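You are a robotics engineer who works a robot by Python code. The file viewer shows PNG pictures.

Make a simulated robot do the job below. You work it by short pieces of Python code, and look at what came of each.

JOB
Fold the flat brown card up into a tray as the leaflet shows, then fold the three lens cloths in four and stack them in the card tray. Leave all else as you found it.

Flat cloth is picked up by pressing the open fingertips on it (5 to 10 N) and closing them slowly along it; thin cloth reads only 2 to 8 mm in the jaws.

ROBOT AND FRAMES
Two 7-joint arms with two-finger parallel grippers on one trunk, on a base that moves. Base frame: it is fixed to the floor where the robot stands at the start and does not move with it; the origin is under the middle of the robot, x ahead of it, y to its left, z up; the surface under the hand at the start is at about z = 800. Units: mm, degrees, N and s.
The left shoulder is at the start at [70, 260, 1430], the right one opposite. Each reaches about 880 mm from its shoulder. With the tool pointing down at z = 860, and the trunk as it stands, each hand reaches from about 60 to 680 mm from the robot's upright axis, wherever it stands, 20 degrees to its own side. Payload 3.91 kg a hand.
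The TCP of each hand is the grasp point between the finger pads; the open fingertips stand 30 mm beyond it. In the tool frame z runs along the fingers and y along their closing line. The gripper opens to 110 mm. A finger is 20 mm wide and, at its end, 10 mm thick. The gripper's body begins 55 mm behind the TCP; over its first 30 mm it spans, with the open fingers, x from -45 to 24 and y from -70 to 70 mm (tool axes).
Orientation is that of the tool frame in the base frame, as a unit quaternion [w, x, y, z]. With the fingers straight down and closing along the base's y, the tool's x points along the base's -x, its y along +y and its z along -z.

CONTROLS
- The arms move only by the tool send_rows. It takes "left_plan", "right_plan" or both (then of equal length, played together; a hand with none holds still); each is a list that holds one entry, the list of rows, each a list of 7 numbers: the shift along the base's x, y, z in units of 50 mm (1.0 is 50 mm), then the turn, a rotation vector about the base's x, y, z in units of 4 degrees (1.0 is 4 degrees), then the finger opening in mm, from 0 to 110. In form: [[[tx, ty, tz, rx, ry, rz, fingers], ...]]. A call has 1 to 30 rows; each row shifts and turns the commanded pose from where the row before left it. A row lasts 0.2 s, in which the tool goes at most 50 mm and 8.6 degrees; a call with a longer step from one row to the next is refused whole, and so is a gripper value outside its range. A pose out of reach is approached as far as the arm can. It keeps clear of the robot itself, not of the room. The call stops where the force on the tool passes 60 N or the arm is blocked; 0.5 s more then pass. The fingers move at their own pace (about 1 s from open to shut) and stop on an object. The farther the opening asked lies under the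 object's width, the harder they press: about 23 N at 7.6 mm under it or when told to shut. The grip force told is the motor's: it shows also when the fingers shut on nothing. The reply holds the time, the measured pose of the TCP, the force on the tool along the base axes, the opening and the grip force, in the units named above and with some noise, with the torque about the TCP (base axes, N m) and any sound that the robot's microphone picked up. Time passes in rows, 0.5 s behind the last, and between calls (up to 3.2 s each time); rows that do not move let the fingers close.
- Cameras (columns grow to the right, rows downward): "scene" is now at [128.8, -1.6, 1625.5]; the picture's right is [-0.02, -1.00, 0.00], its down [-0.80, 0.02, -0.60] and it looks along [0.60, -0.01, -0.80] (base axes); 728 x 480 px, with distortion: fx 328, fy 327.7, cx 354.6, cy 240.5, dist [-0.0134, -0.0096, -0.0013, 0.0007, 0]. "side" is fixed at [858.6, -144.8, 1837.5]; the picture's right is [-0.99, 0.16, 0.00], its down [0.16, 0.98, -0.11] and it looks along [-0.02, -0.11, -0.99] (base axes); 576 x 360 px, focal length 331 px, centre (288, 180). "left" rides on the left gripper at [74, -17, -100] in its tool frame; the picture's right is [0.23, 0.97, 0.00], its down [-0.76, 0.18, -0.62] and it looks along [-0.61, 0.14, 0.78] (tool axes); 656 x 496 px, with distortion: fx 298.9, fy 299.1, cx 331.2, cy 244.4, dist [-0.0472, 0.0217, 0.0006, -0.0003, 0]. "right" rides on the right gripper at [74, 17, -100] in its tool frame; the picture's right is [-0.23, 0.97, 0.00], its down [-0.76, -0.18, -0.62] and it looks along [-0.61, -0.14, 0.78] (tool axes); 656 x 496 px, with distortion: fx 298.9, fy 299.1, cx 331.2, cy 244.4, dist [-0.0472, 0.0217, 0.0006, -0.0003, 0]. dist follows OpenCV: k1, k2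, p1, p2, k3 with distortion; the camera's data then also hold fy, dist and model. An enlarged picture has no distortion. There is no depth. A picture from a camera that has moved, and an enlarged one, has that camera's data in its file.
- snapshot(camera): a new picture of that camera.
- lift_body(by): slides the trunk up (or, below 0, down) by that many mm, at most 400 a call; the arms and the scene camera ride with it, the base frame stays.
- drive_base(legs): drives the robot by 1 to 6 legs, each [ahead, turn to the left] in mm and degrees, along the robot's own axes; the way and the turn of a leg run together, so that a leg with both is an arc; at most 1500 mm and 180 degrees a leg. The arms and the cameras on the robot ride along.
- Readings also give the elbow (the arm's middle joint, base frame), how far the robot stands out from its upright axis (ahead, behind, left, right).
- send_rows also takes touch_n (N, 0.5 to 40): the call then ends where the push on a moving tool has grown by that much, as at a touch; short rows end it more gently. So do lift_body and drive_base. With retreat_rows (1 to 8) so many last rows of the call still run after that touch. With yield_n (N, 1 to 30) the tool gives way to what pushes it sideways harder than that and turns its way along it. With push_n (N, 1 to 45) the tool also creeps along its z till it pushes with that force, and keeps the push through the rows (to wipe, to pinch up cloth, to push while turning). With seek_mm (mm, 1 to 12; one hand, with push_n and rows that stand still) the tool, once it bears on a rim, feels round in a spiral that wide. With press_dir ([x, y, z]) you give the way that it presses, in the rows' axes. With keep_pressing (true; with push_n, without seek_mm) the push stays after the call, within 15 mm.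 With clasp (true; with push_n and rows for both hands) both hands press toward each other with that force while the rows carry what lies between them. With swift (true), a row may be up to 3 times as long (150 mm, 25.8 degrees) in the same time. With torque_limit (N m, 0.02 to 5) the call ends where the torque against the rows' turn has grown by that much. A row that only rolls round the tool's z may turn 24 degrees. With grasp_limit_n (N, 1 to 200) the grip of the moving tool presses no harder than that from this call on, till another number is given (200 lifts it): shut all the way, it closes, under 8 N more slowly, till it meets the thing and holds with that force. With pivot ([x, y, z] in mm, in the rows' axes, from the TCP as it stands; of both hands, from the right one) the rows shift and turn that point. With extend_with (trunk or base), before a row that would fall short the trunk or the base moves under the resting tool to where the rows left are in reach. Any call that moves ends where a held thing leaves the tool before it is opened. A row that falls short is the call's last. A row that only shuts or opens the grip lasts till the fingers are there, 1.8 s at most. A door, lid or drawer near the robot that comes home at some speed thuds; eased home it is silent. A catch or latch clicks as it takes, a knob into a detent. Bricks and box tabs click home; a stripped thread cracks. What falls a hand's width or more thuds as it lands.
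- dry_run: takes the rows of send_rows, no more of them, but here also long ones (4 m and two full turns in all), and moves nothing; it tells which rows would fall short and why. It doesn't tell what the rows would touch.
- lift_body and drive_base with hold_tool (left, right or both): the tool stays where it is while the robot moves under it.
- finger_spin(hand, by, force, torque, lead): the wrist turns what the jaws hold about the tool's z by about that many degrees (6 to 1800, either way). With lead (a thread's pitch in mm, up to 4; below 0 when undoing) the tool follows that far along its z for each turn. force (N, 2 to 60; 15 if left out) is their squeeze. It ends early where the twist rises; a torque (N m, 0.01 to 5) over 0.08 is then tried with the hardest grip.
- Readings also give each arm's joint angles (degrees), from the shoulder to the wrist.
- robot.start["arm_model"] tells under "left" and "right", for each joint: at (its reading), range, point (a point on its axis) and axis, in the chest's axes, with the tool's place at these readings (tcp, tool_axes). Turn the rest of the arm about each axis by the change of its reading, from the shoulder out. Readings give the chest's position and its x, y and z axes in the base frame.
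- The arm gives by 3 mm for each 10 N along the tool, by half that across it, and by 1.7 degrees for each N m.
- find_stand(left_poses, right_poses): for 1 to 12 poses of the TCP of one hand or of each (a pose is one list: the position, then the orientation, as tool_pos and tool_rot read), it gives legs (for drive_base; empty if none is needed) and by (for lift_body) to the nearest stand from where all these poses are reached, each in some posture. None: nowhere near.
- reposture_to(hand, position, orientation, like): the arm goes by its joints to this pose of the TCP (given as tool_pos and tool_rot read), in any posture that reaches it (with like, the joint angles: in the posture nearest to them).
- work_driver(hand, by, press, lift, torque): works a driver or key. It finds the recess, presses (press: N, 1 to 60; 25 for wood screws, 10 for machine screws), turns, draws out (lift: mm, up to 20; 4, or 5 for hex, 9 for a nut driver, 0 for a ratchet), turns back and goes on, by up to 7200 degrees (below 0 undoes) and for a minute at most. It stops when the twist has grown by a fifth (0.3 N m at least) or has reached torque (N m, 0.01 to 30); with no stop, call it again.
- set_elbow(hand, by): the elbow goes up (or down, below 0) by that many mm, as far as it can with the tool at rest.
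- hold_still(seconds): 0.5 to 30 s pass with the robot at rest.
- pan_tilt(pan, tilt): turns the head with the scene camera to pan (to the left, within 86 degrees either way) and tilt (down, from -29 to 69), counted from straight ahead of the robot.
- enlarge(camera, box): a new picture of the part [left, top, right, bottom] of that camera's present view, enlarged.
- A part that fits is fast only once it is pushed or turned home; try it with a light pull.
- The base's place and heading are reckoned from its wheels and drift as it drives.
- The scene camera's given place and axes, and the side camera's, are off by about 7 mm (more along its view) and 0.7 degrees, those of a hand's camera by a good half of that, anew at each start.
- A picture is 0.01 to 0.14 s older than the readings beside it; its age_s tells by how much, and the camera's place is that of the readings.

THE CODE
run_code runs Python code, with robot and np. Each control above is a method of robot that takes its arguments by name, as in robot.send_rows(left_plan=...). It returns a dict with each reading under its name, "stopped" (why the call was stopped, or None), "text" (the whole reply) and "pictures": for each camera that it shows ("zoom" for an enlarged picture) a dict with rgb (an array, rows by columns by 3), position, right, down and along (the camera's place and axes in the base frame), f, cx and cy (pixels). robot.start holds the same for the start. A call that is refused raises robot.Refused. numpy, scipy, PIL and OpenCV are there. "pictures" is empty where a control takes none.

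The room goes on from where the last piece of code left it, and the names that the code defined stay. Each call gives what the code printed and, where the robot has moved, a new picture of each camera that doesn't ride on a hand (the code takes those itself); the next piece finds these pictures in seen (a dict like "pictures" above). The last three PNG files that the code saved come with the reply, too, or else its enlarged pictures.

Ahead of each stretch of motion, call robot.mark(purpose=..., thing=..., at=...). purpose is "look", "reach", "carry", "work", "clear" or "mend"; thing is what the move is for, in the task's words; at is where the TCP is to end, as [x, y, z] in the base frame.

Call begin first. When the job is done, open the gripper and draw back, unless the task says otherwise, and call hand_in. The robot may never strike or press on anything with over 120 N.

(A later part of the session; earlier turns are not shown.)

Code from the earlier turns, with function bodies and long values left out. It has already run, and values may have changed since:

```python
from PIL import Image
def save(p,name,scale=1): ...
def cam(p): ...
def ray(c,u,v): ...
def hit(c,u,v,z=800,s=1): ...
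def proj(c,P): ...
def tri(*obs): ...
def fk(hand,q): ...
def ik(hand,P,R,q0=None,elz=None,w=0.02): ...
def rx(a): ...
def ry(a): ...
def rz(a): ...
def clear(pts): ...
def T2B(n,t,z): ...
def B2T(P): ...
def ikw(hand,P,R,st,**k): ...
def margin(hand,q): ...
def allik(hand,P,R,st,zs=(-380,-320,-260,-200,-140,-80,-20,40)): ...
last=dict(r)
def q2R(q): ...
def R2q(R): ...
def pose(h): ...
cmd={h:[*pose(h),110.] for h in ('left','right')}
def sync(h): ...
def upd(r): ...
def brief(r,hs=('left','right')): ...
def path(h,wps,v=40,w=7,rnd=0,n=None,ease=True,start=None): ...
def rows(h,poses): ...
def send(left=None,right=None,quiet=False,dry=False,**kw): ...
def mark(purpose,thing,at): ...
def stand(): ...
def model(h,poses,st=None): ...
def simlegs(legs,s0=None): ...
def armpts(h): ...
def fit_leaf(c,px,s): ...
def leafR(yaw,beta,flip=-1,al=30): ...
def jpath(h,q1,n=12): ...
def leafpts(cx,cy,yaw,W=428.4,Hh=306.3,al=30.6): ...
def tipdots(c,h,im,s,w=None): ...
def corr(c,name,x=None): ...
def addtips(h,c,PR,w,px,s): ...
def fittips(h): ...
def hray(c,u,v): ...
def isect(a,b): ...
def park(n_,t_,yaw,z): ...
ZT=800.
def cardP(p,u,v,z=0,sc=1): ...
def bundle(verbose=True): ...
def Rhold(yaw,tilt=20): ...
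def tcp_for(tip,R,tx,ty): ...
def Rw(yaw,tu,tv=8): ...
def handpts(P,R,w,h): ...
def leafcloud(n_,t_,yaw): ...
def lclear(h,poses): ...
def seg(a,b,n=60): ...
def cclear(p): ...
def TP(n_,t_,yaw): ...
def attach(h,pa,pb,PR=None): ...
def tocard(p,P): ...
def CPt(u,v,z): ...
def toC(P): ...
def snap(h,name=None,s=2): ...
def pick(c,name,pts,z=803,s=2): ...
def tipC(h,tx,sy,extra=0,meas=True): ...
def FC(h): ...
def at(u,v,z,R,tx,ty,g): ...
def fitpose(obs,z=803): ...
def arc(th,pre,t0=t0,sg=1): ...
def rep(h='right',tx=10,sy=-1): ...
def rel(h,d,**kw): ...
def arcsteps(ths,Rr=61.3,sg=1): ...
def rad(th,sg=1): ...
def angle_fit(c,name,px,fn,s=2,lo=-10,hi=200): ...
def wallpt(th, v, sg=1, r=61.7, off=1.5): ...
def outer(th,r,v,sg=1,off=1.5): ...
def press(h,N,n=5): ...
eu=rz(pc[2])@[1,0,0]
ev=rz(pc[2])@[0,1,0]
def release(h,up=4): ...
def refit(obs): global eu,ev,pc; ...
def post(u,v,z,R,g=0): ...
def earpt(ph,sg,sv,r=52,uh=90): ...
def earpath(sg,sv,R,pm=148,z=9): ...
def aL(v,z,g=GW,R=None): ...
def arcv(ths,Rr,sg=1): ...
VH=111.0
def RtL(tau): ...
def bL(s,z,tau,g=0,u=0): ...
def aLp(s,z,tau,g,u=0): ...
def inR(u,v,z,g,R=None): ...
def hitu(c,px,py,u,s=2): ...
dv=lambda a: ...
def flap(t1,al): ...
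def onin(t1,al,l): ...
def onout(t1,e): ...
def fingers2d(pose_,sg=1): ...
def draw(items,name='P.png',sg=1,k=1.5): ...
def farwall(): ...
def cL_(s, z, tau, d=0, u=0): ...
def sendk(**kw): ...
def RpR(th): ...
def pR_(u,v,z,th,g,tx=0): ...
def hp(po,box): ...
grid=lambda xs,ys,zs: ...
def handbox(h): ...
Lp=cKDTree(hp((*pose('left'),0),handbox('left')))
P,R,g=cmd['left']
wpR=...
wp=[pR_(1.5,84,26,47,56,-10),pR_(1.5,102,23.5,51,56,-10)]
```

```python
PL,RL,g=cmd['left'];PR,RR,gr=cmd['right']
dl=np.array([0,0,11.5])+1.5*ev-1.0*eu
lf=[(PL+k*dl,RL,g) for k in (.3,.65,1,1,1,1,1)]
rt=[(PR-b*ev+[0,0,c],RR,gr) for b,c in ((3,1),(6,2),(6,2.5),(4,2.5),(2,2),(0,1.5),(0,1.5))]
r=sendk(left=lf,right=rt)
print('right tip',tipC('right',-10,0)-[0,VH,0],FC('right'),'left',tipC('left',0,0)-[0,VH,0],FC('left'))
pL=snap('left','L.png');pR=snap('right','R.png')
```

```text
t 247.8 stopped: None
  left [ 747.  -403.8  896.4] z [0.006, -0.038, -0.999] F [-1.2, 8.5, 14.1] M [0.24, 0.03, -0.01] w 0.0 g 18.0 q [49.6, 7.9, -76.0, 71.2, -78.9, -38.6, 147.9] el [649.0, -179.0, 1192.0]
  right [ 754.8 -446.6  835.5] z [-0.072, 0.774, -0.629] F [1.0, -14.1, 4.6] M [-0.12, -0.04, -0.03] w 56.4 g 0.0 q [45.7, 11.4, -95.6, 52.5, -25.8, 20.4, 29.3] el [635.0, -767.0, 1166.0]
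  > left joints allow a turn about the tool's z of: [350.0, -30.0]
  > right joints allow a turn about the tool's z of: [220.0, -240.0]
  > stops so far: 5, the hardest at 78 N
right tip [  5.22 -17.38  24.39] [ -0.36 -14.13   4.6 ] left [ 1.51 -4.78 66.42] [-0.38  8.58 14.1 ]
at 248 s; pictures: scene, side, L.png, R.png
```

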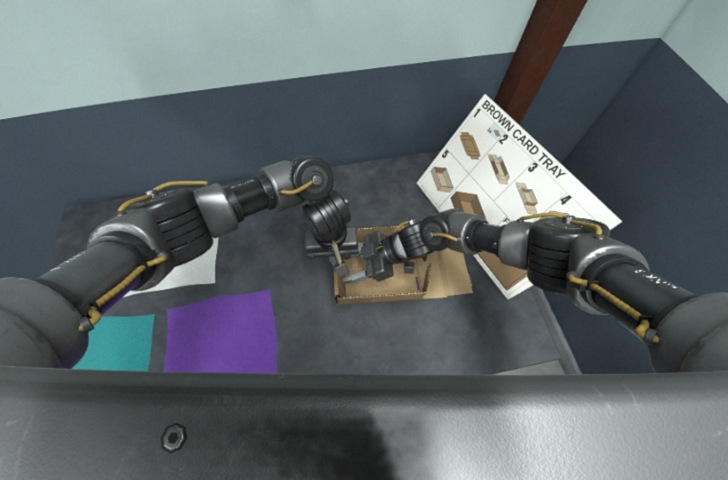

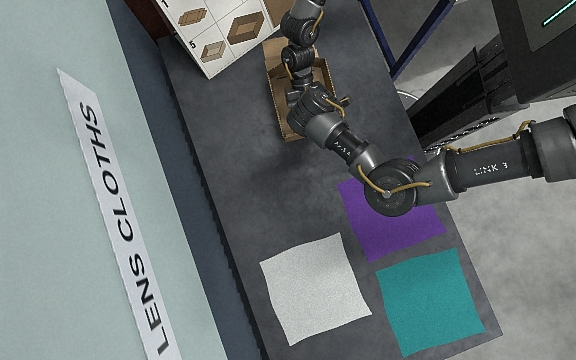

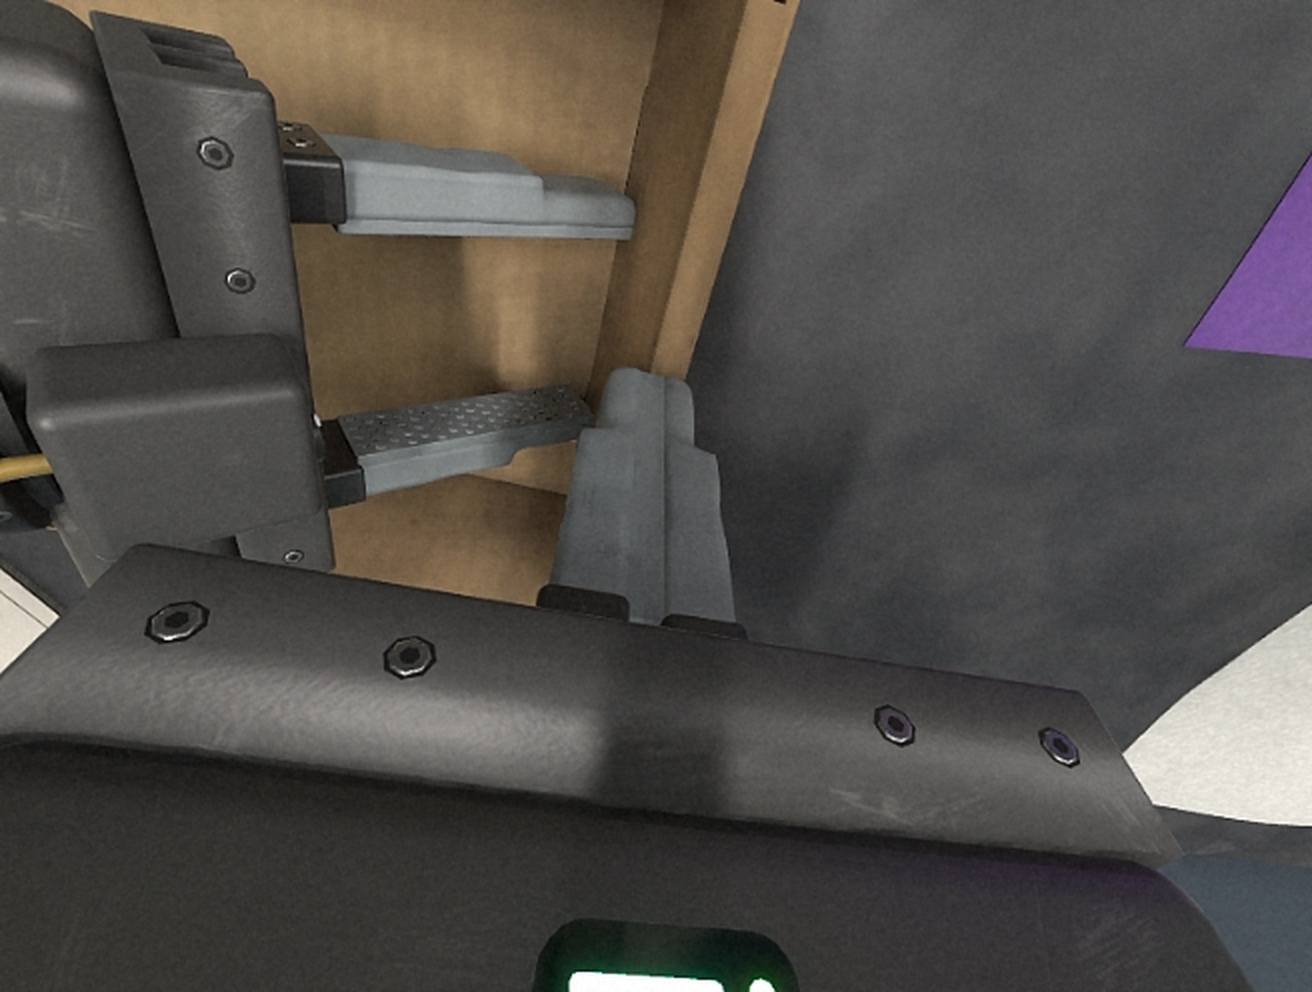

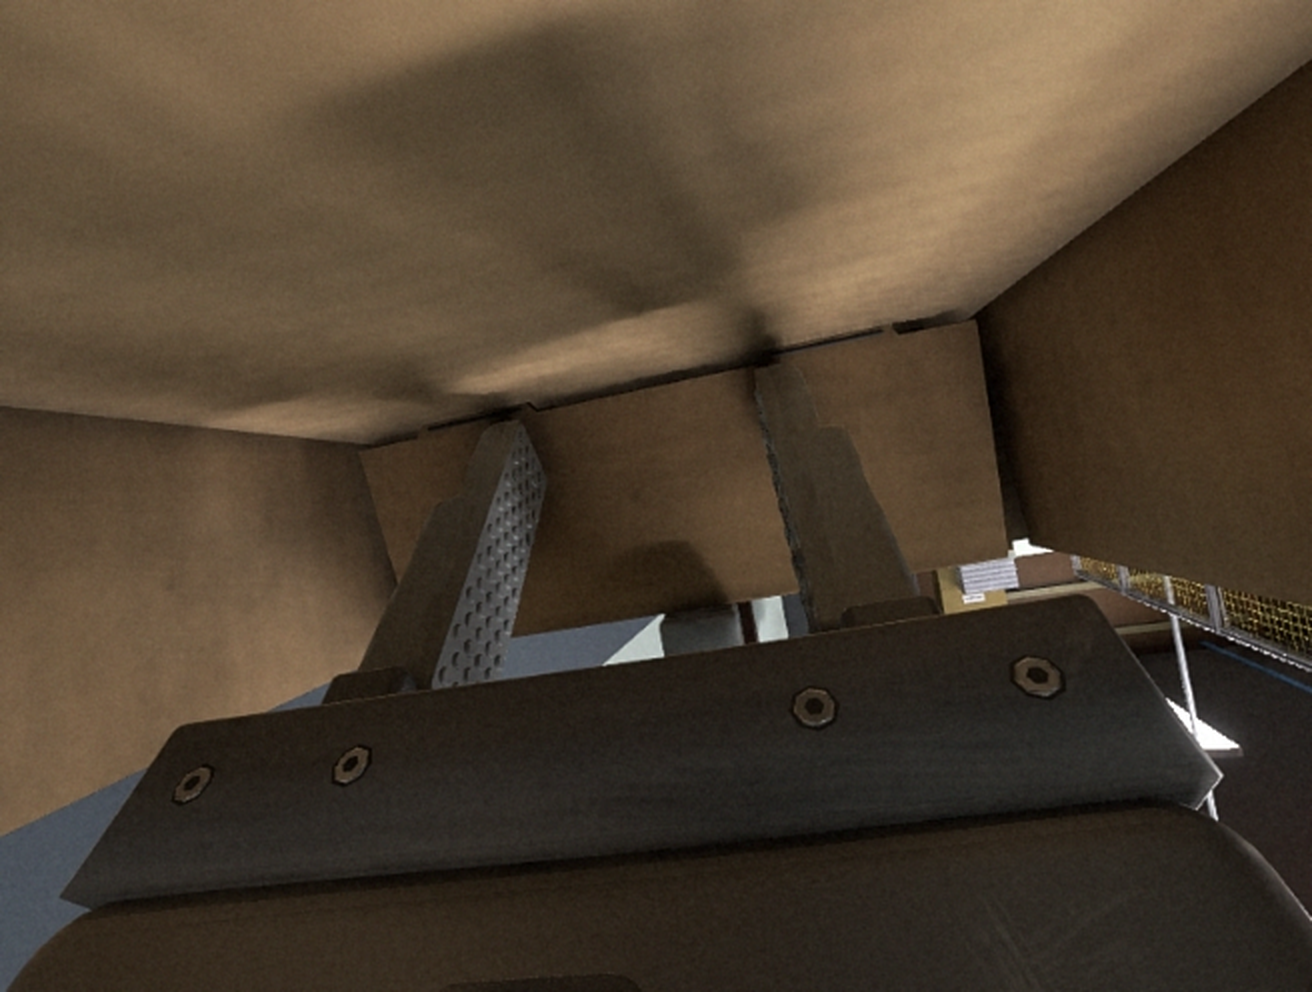

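```python
cL=corr(pL,'left')
for nm,(px,py),zz_ in [('tab',(643,120),2),('tip',(606,300),5),('tip near',(660,5),5),('c2',(697,185),66),('c1',(744,190),65.5)]: print(nm,toC(hit(cL,px,py,ZT+zz_,2))-[0,VH,0])
ZC=robot.enlarge(camera='scene',box=[310,215,430,315])['pictures']['zoom']; save(ZC,'Z.png',2)
ZS=robot.enlarge(camera='side',box=[255,80,351,160])['pictures']['zoom']; save(ZS,'S.png',2)
print(toC(cmd['right'][0]+cmd['right'][1]@[-10,0,30])-[0,VH,0],toC(cmd['left'][0]+cmd['left'][1]@[0,0,30])-[0,VH,0])
```

```text
tab [-50.   -20.47   2.  ]
tip [  1.97 -21.02   5.  ]
tip near [-75.67 -21.65   5.  ]
c2 [-49.39  -5.64  66.  ]
c1 [-50.68   3.54  65.5 ]
[ 1.5 -9.  25. ] [-2.2 -7.9 62. ]
at 248 s; pictures: Z.png, S.png
```

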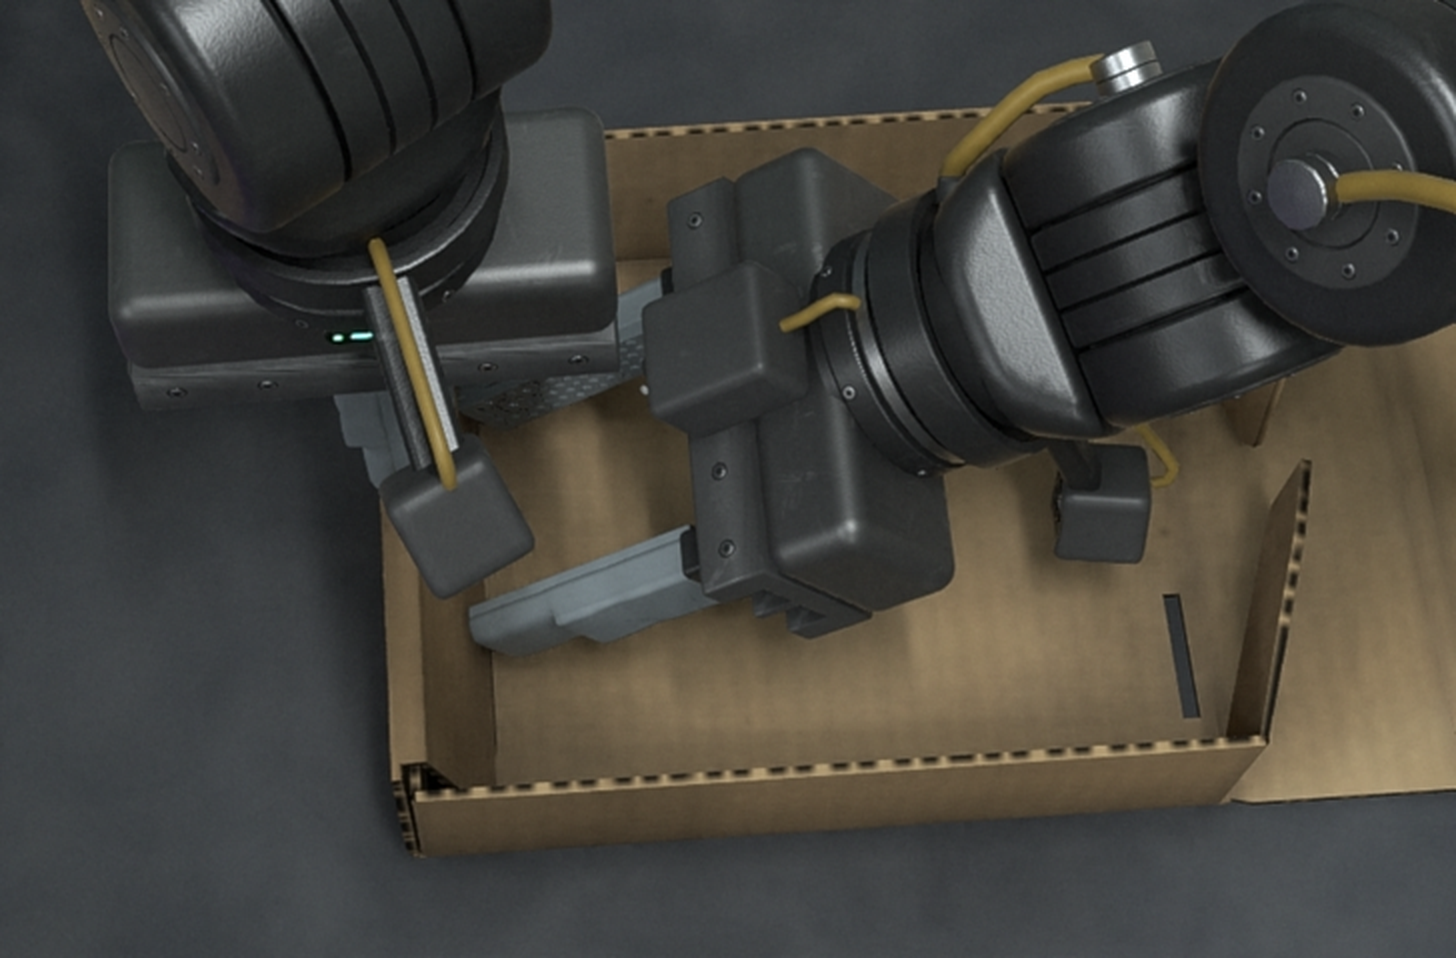

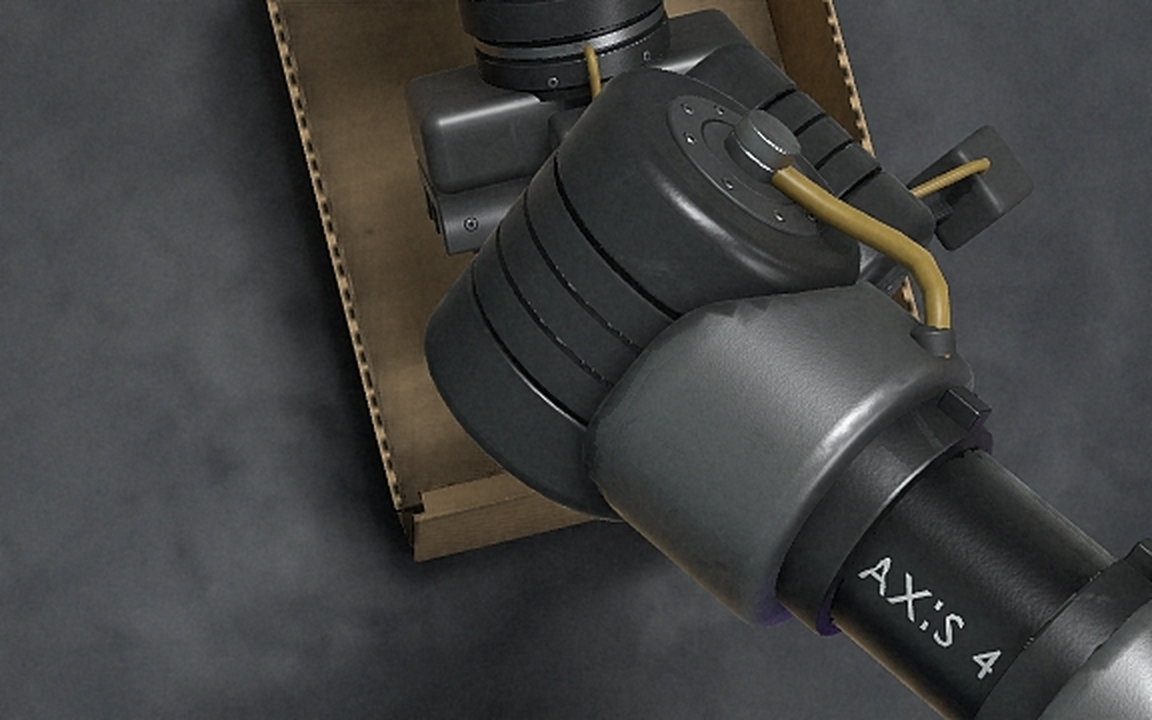

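```python
PL,RL,g=cmd['left'];PR,RR,gr=cmd['right']
lf=[(PL+[0,0,c],RL,g) for c in (0,.4,.8,1.2,1.6,1.6)]
rt=[(PR+b*ev+[0,0,c],RR,gr) for b,c in ((-1,2),(-0.5,3.6),(0.8,4.4),(2.2,4.8),(3.6,5),(4.5,5))]
r=sendk(left=lf,right=rt)
print('right tip',tipC('right',-10,0)-[0,VH,0],FC('right'),'left',tipC('left',0,0)-[0,VH,0],FC('left'))
pL=snap('left','L.png');pR=snap('right','R.png')
```

```text
t 249.1 stopped: None
  left [ 746.5 -403.7  896.3] z [0.006, -0.04, -0.999] F [-0.9, 6.9, 9.6] M [0.28, 0.01, -0.01] w 0.0 g 17.8 q [49.5, 7.9, -76.0, 71.5, -79.0, -38.7, 148.2] el [648.0, -179.0, 1191.0]
  right [ 754.2 -440.2  839.8] z [-0.077, 0.774, -0.628] F [0.7, -11.6, 3.3] M [-0.07, -0.03, 0.02] w 56.4 g 0.0 q [45.9, 11.3, -95.3, 53.6, -26.1, 19.4, 29.6] el [636.0, -766.0, 1167.0]
  > left joints allow a turn about the tool's z of: [350.0, -30.0]
  > right joints allow a turn about the tool's z of: [220.0, -240.0]
  > stops so far: 5, the hardest at 78 N
right tip [  5.07 -10.94  28.73] [ -0.42 -11.61   3.3 ] left [ 1.02 -4.69 66.32] [-0.23  6.95  9.6 ]
at 249 s; pictures: scene, side, L.png, R.png
```

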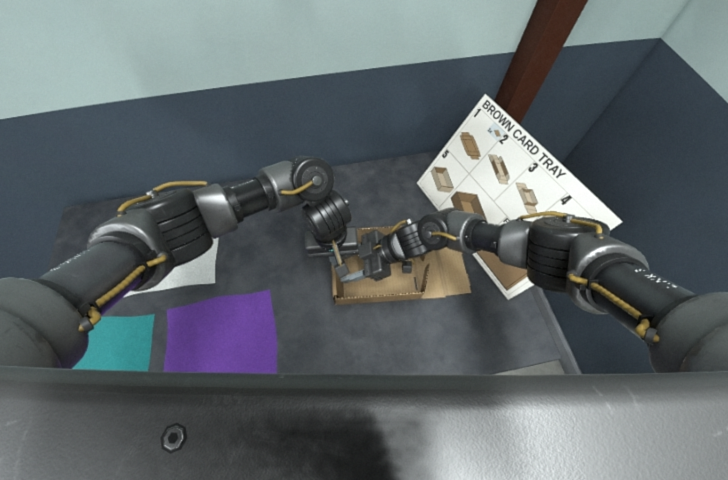

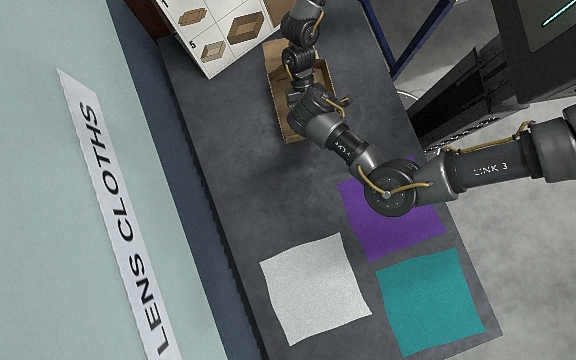

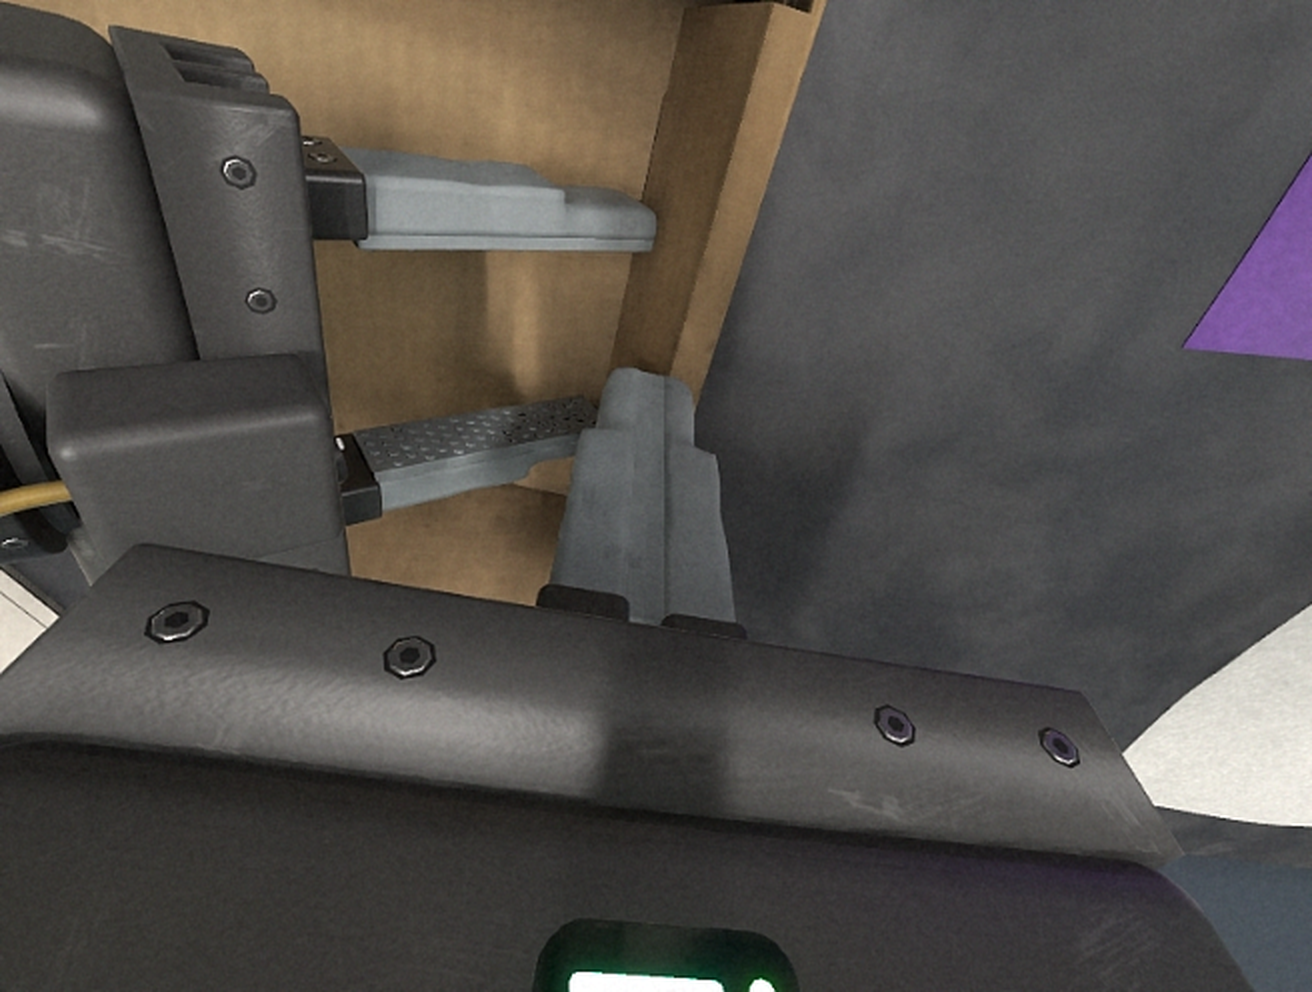

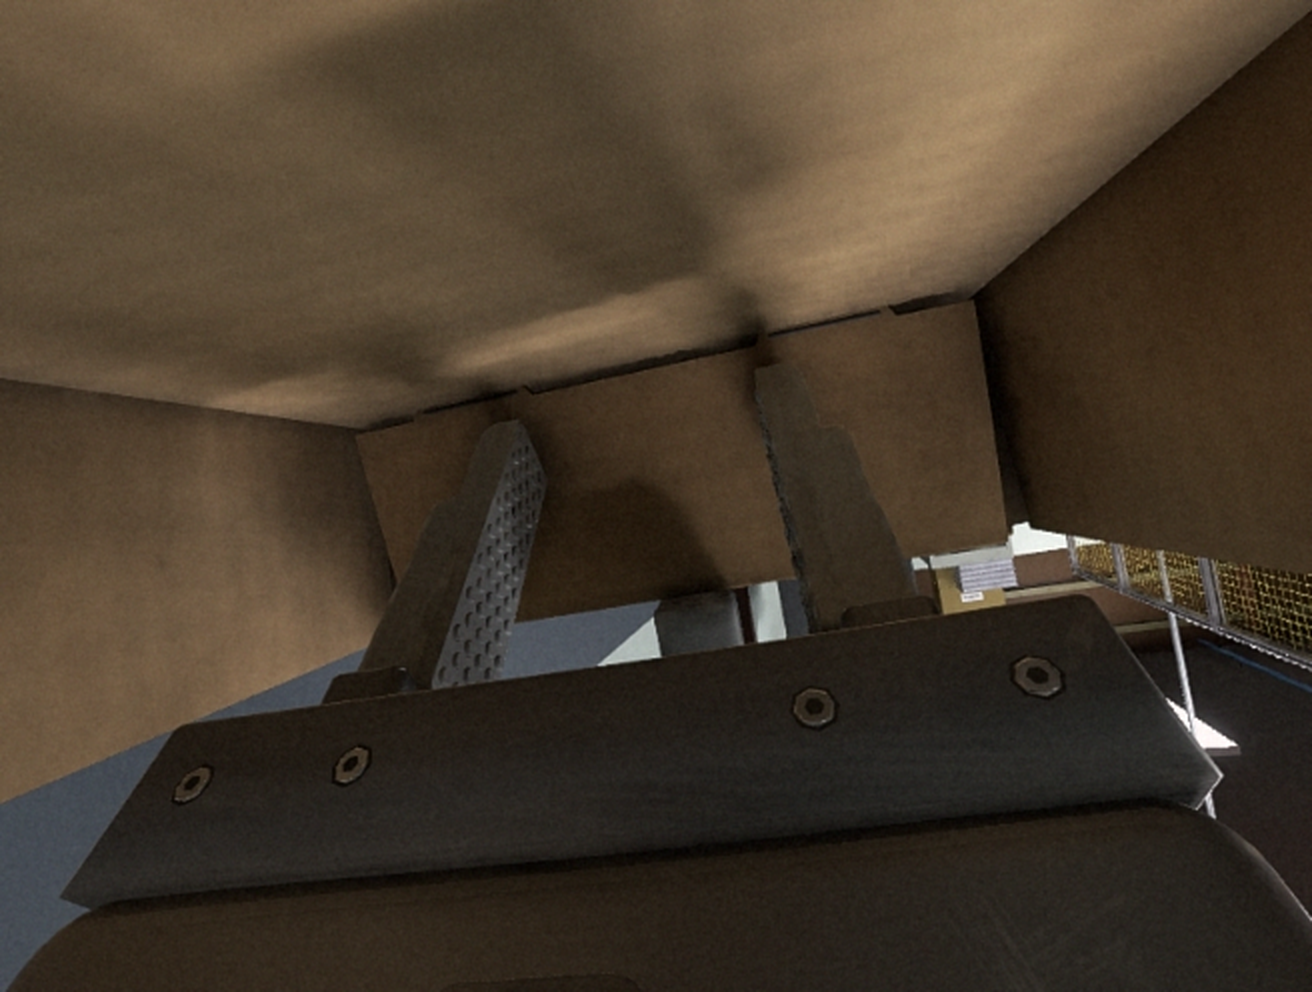

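```python
cL=corr(pL,'left')
for nm,(px,py),zz_ in [('tip',(625,300),5),('tip near',(683,8),5),('c2',(720,185),66),('c2',(678,355),66),('c1',(766,190),65.5),('c1',(700,400),65.5),('c2 end',(771,2),66),('c1 end',(812,13),65.5)]: print(nm,toC(hit(cL,px,py,ZT+zz_,2))-[0,VH,0])
print('right lowest edge',tipC('right',10,0)-[0,VH,0])
```

```text
tip [ -0.06 -14.9    5.  ]
tip near [-76.88 -15.86   5.  ]
c2 [-50.99  -1.21  66.  ]
c2 [-14.17  -0.08  66.  ]
c1 [-52.25   7.79  65.5 ]
c1 [-3.82  8.1  65.5 ]
c2 end [-79.96  -1.16  66.  ]
c1 end [-80.26   6.05  65.5 ]
right lowest edge [  5.05 -23.5   13.17]
at 249 s; pictures: none, as the robot has not moved
```

```python
mark('mend','inner wall at the left end',pR_(3,VH-13,18,51,56,-10)[0])
r=sendk(right=path('right',[pR_(3,VH-10.5,26,51,56,-10),pR_(3.5,VH-11,18,51,56,-10),pR_(3.5,VH-9.2,13,51,56,-10)],n=6),quiet=True)
print('right edge',tipC('right',-10,0)-[0,VH,0],'low',tipC('right',10,0)[2],FC('right'),'left',tipC('left',0,0)-[0,VH,0],FC('left'))
if FC('right')[2]>10 and not r['stopped']:
    mark('mend','outer wall at the left end',cL_(5,67,28)[0])
    wp=[cL_(-5,72,4),cL_(4,75,18),cL_(10,72.5,28),cL_(6,68,28)]
    r=sendk(left=path('left',wp,v=6,w=6,rnd=2)+[cL_(5,66.7,28,d) for d in (2.5,5,7)])
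    print('right edge',tipC('right',-10,0)-[0,VH,0],FC('right'),'left',tipC('left',0,0)-[0,VH,0],FC('left'))
pL=snap('left','L.png');pR=snap('right','R.png')
```

```text
right edge [  8.84 -13.43  18.81] low 3.04972386970735 [-0.5 -9.4 19.7] left [ 1.02 -5.29 65.62] [1.03 5.43 7.  ]
t 253.3 stopped: None
  left [ 745.2 -382.   892.3] z [0.045, -0.47, -0.882] F [-2.1, 5.2, 15.2] M [-0.08, -0.11, 0.0] w 0.0 g 17.8 q [40.7, 24.3, -69.4, 82.4, -55.3, -21.6, 126.8] el [594.0, -73.0, 1168.0]
  > left joints allow a turn about the tool's z of: [340.0, -70.0]
  > stops so far: 5, the hardest at 78 N
right edge [  7.75 -11.19  18.89] [-0.45 -6.79 18.2 ] left [ 1.74  4.08 65.85] [-1.59  5.38 15.2 ]
at 253 s; pictures: scene, side, L.png, R.png
```

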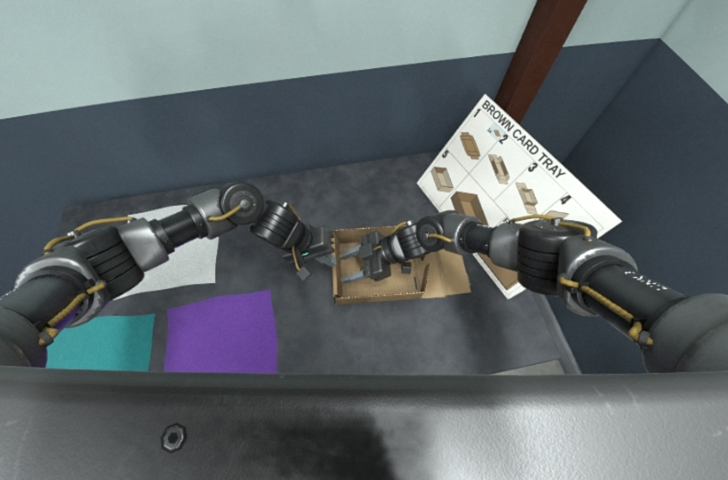

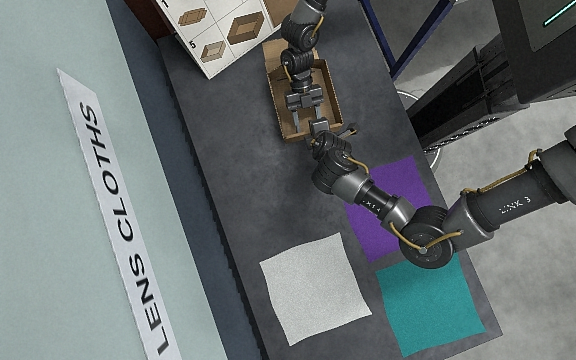

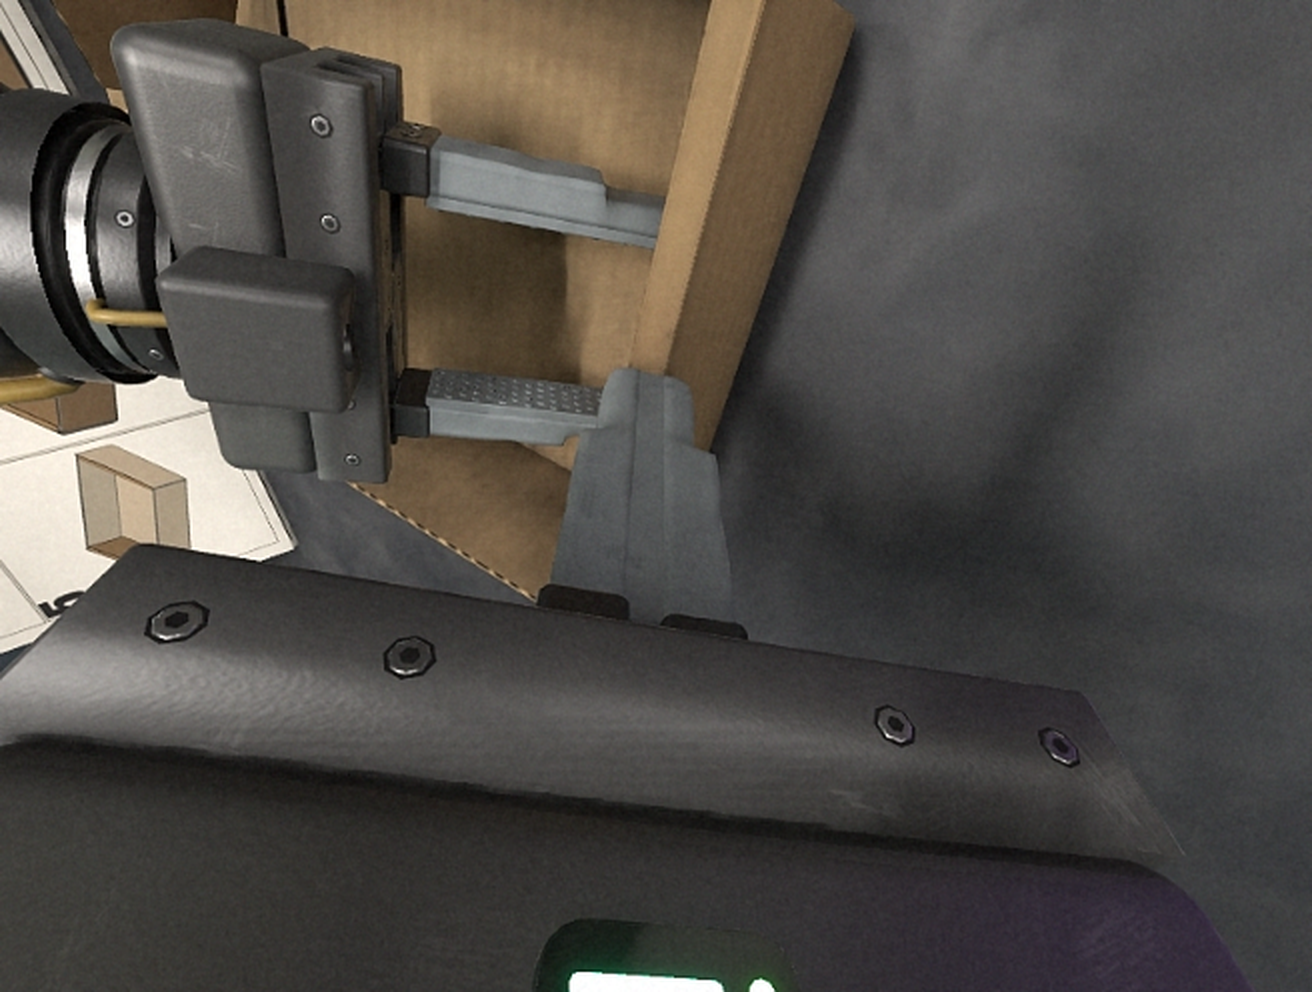

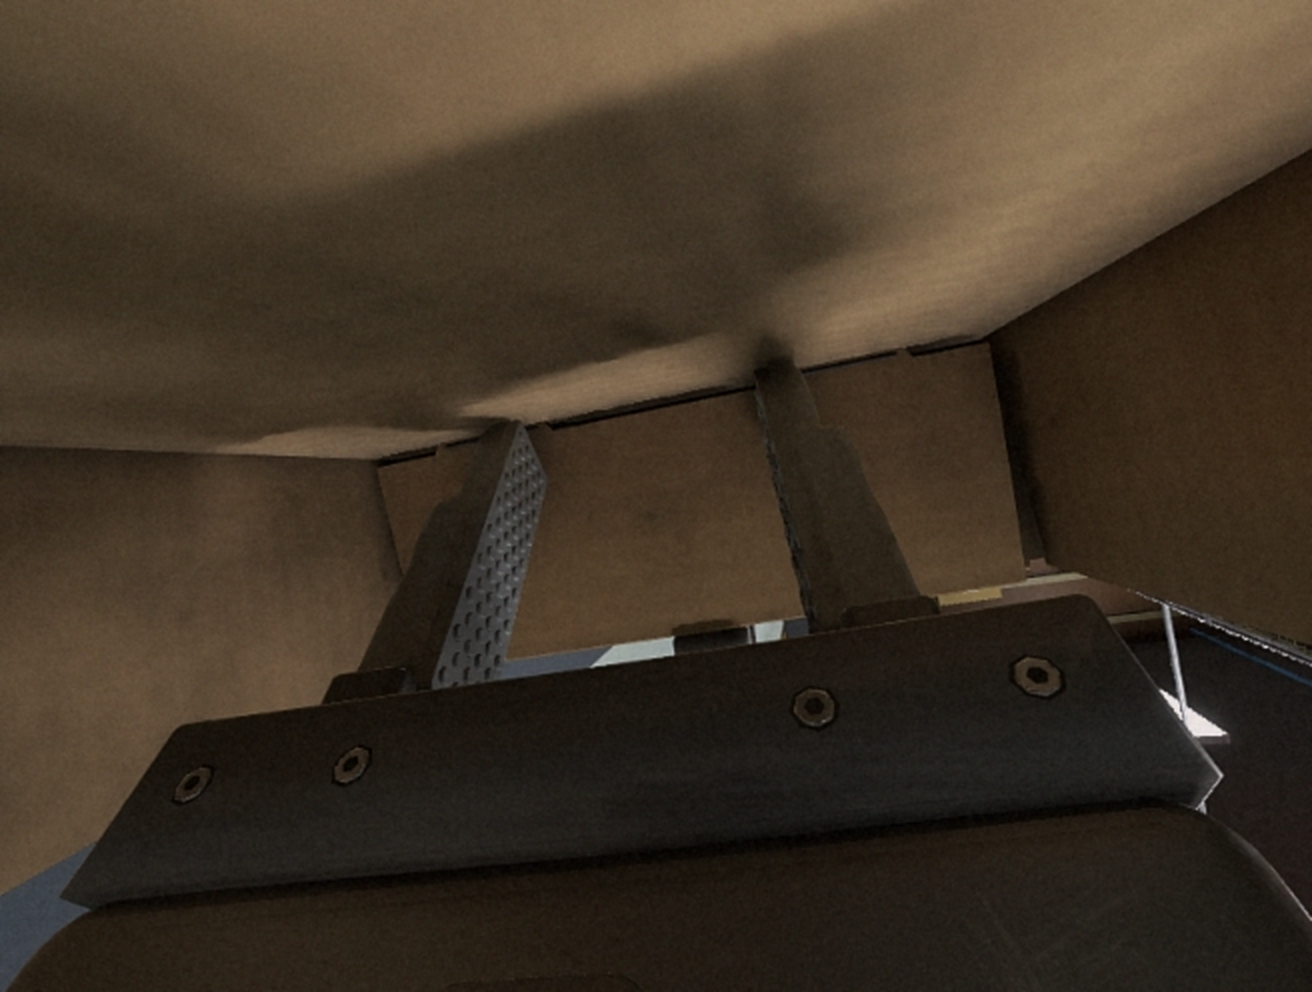

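```python
mark('work','inner wall at the left end',pR_(4,VH-3,21,51,56,-10)[0])
wp=[pR_(4,VH-10,17,51,56,-10),pR_(4,VH-9.5,21.5,51,56,-10),pR_(4,VH+2,22,51,56,-10)]
PL,RL,g=cmd['left']
r=sendk(right=path('right',wp,v=2.6),left=[(PL+k*RL[:,2]*2.5,RL,g) for k in (.5,1)])
print('right edge',tipC('right',-10,0)-[0,VH,0],FC('right'),'left',tipC('left',0,0)-[0,VH,0],FC('left'))
pL=snap('left','L.png');pR=snap('right','R.png')
```

```text
t 255.7 stopped: None
  left [ 745.4 -382.   892.4] z [0.047, -0.468, -0.882] F [-6.4, 10.5, 22.2] M [0.01, -0.12, 0.04] w 0.0 g 17.6 q [40.6, 24.4, -69.3, 82.5, -55.4, -21.7, 126.8] el [594.0, -72.0, 1168.0]
  right [ 755.8 -435.2  831.8] z [-0.074, 0.77, -0.633] F [0.8, -12.8, 1.7] M [-0.18, -0.06, 0.04] w 56.4 g 0.0 q [45.6, 9.1, -95.6, 49.5, -26.2, 21.0, 28.7] el [635.0, -751.1, 1164.0]
  > left joints allow a turn about the tool's z of: [340.0, -80.0]
  > right joints allow a turn about the tool's z of: [220.0, -240.0]
  > stops so far: 5, the hardest at 78 N
right edge [ 7.21 -6.18 20.54] [ -0.43 -12.82   1.7 ] left [ 1.99  4.11 65.93] [-5.36 11.07 22.2 ]
at 256 s; pictures: scene, side, L.png, R.png
```

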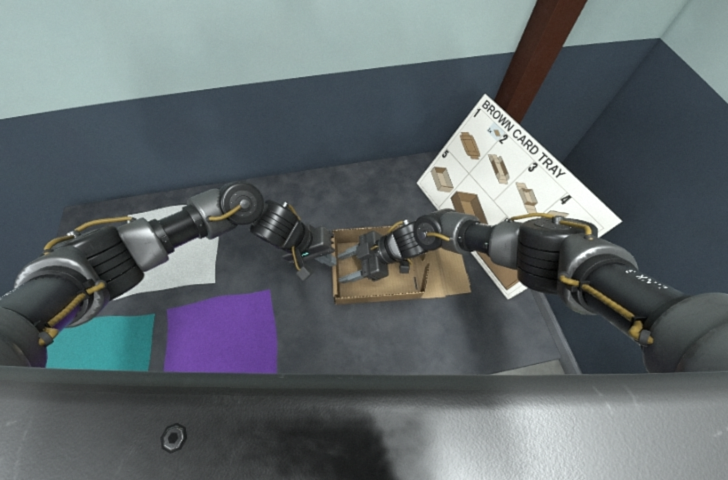

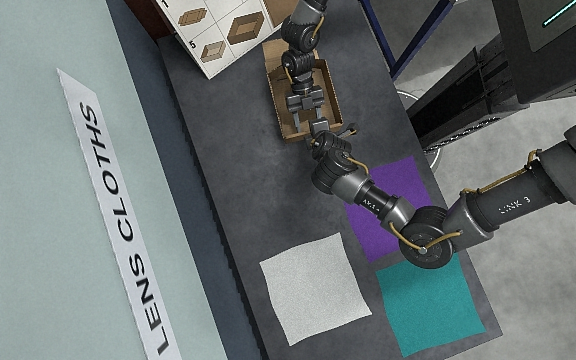

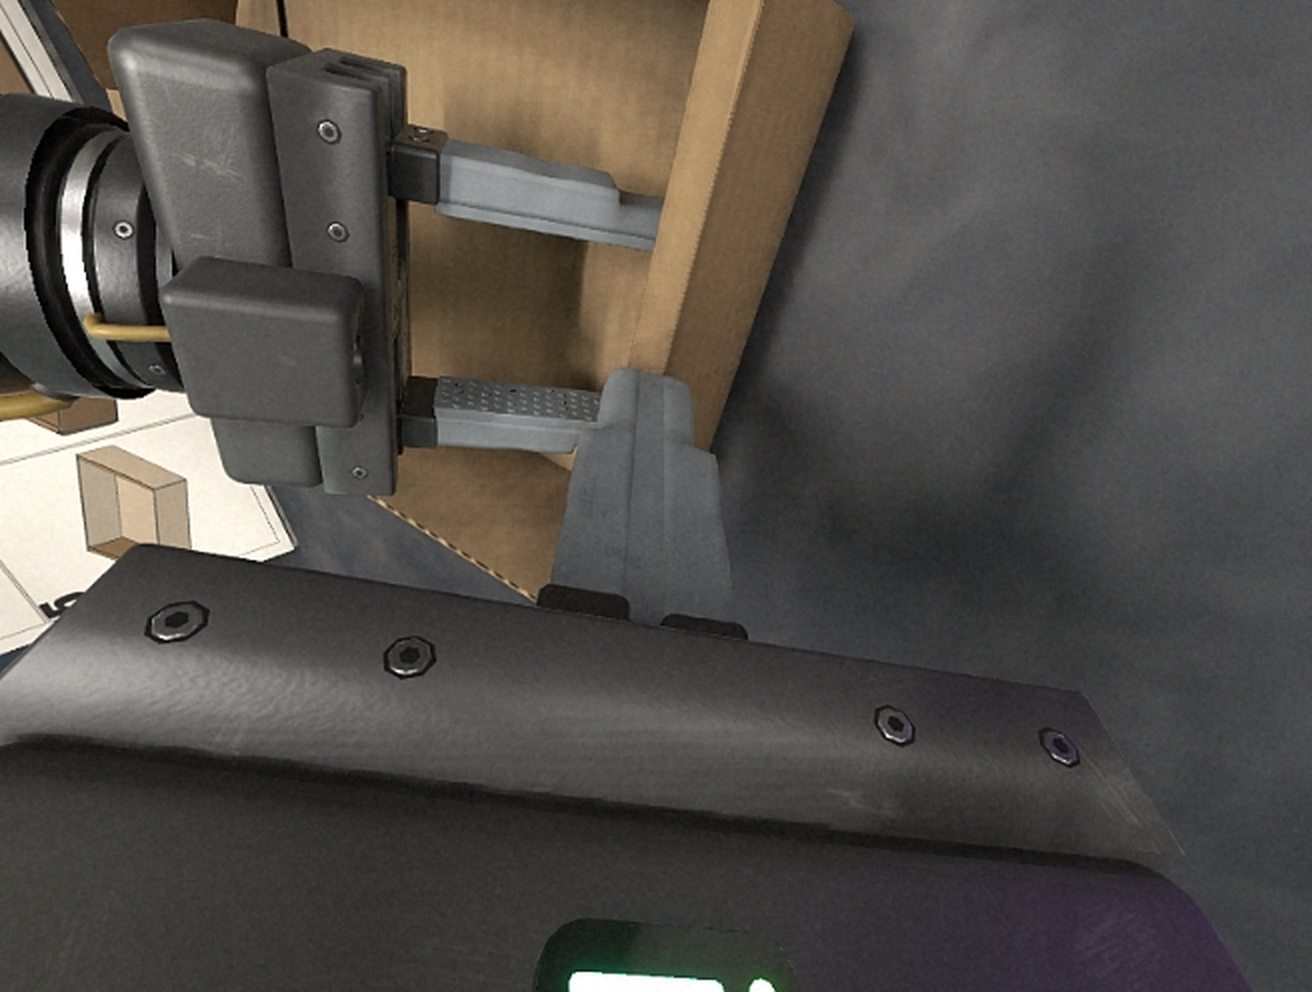

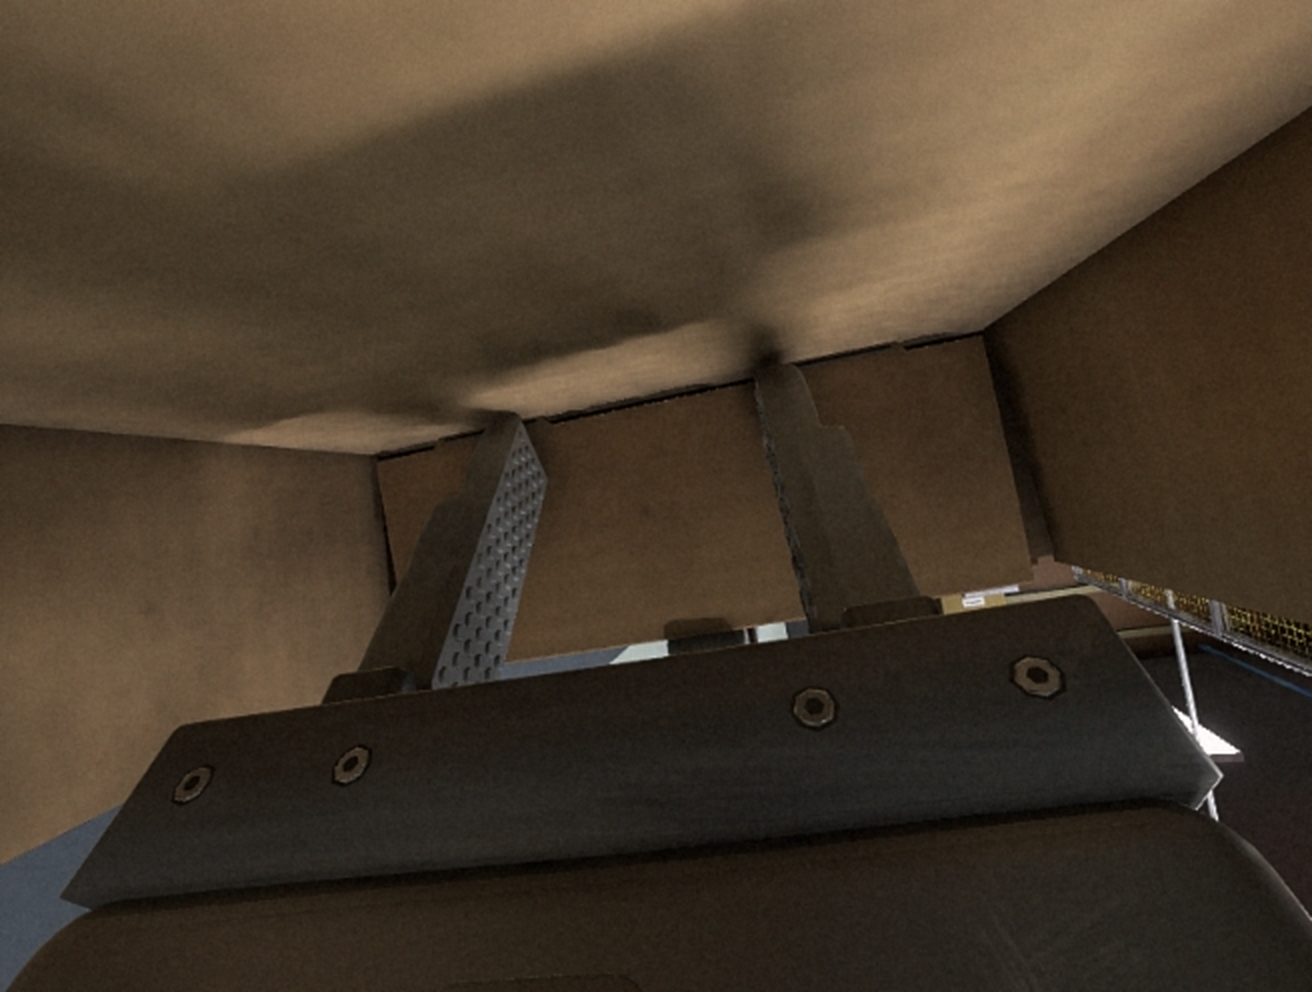

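```python
def zoomb(h,box,name,gam=0.6,k=2):
    z=robot.enlarge(camera=h,box=box)['pictures']['zoom']
    Image.fromarray((255*(z['rgb']/255.)**gam).astype('uint8')).resize((z['rgb'].shape[1]*k,z['rgb'].shape[0]*k),Image.LANCZOS).save(name);return z
z1=zoomb('right',[385,140,505,210],'R.png',0.5)
z2=zoomb('right',[175,185,295,255],'R2.png',0.5)
ZC=zoomb('scene',[320,220,400,310],'Z.png',0.8)
print(last['text'])
```

```text
t: 255.7
left_tool_pos: [745.4, -382.0, 892.4]
left_tool_rot: [0.013, -0.044, 0.969, -0.242]
left_wrist_force: [-6.4, 10.5, 22.2]
left_ft_torque: [0.01, -0.12, 0.04]
left_gripper_width: 0.0
left_grip_force: 17.6
left_joint angles: [40.6, 24.4, -69.3, 82.5, -55.4, -21.7, 126.8]
left_elbow: [594.0, -72.0, 1168.0]
right_tool_pos: [755.8, -435.2, 831.8]
right_tool_rot: [-0.288, 0.669, -0.608, -0.317]
right_wrist_force: [0.8, -12.8, 1.7]
right_ft_torque: [-0.18, -0.06, 0.04]
right_gripper_width: 56.4
right_grip_force: 0.0
right_joint angles: [45.6, 9.1, -95.6, 49.5, -26.2, 21.0, 28.7]
right_elbow: [635.0, -751.1, 1164.0]
left joints allow a turn about the tool's z of: [340.0, -80.0]
right joints allow a turn about the tool's z of: [220.0, -240.0]
trunk travel left (down, up): [-941.0, -1.0]
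robot x, y, heading: [292.2, -467.1, 1.3]
stands out: [530.0, 280.0, 470.0, 360.0]
chest position: [288.1, -469.2, 1431.2]
chest axes: [[0.9998, 0.0199, 0.0023], [-0.0199, 0.9998, 0.0004], [-0.0023, -0.0005, 1.0]]
head pan, tilt: [0.0, 61.9]
stops so far: 5, the hardest at 78 N
at 256 s; pictures: R.png, R2.png, Z.png
```

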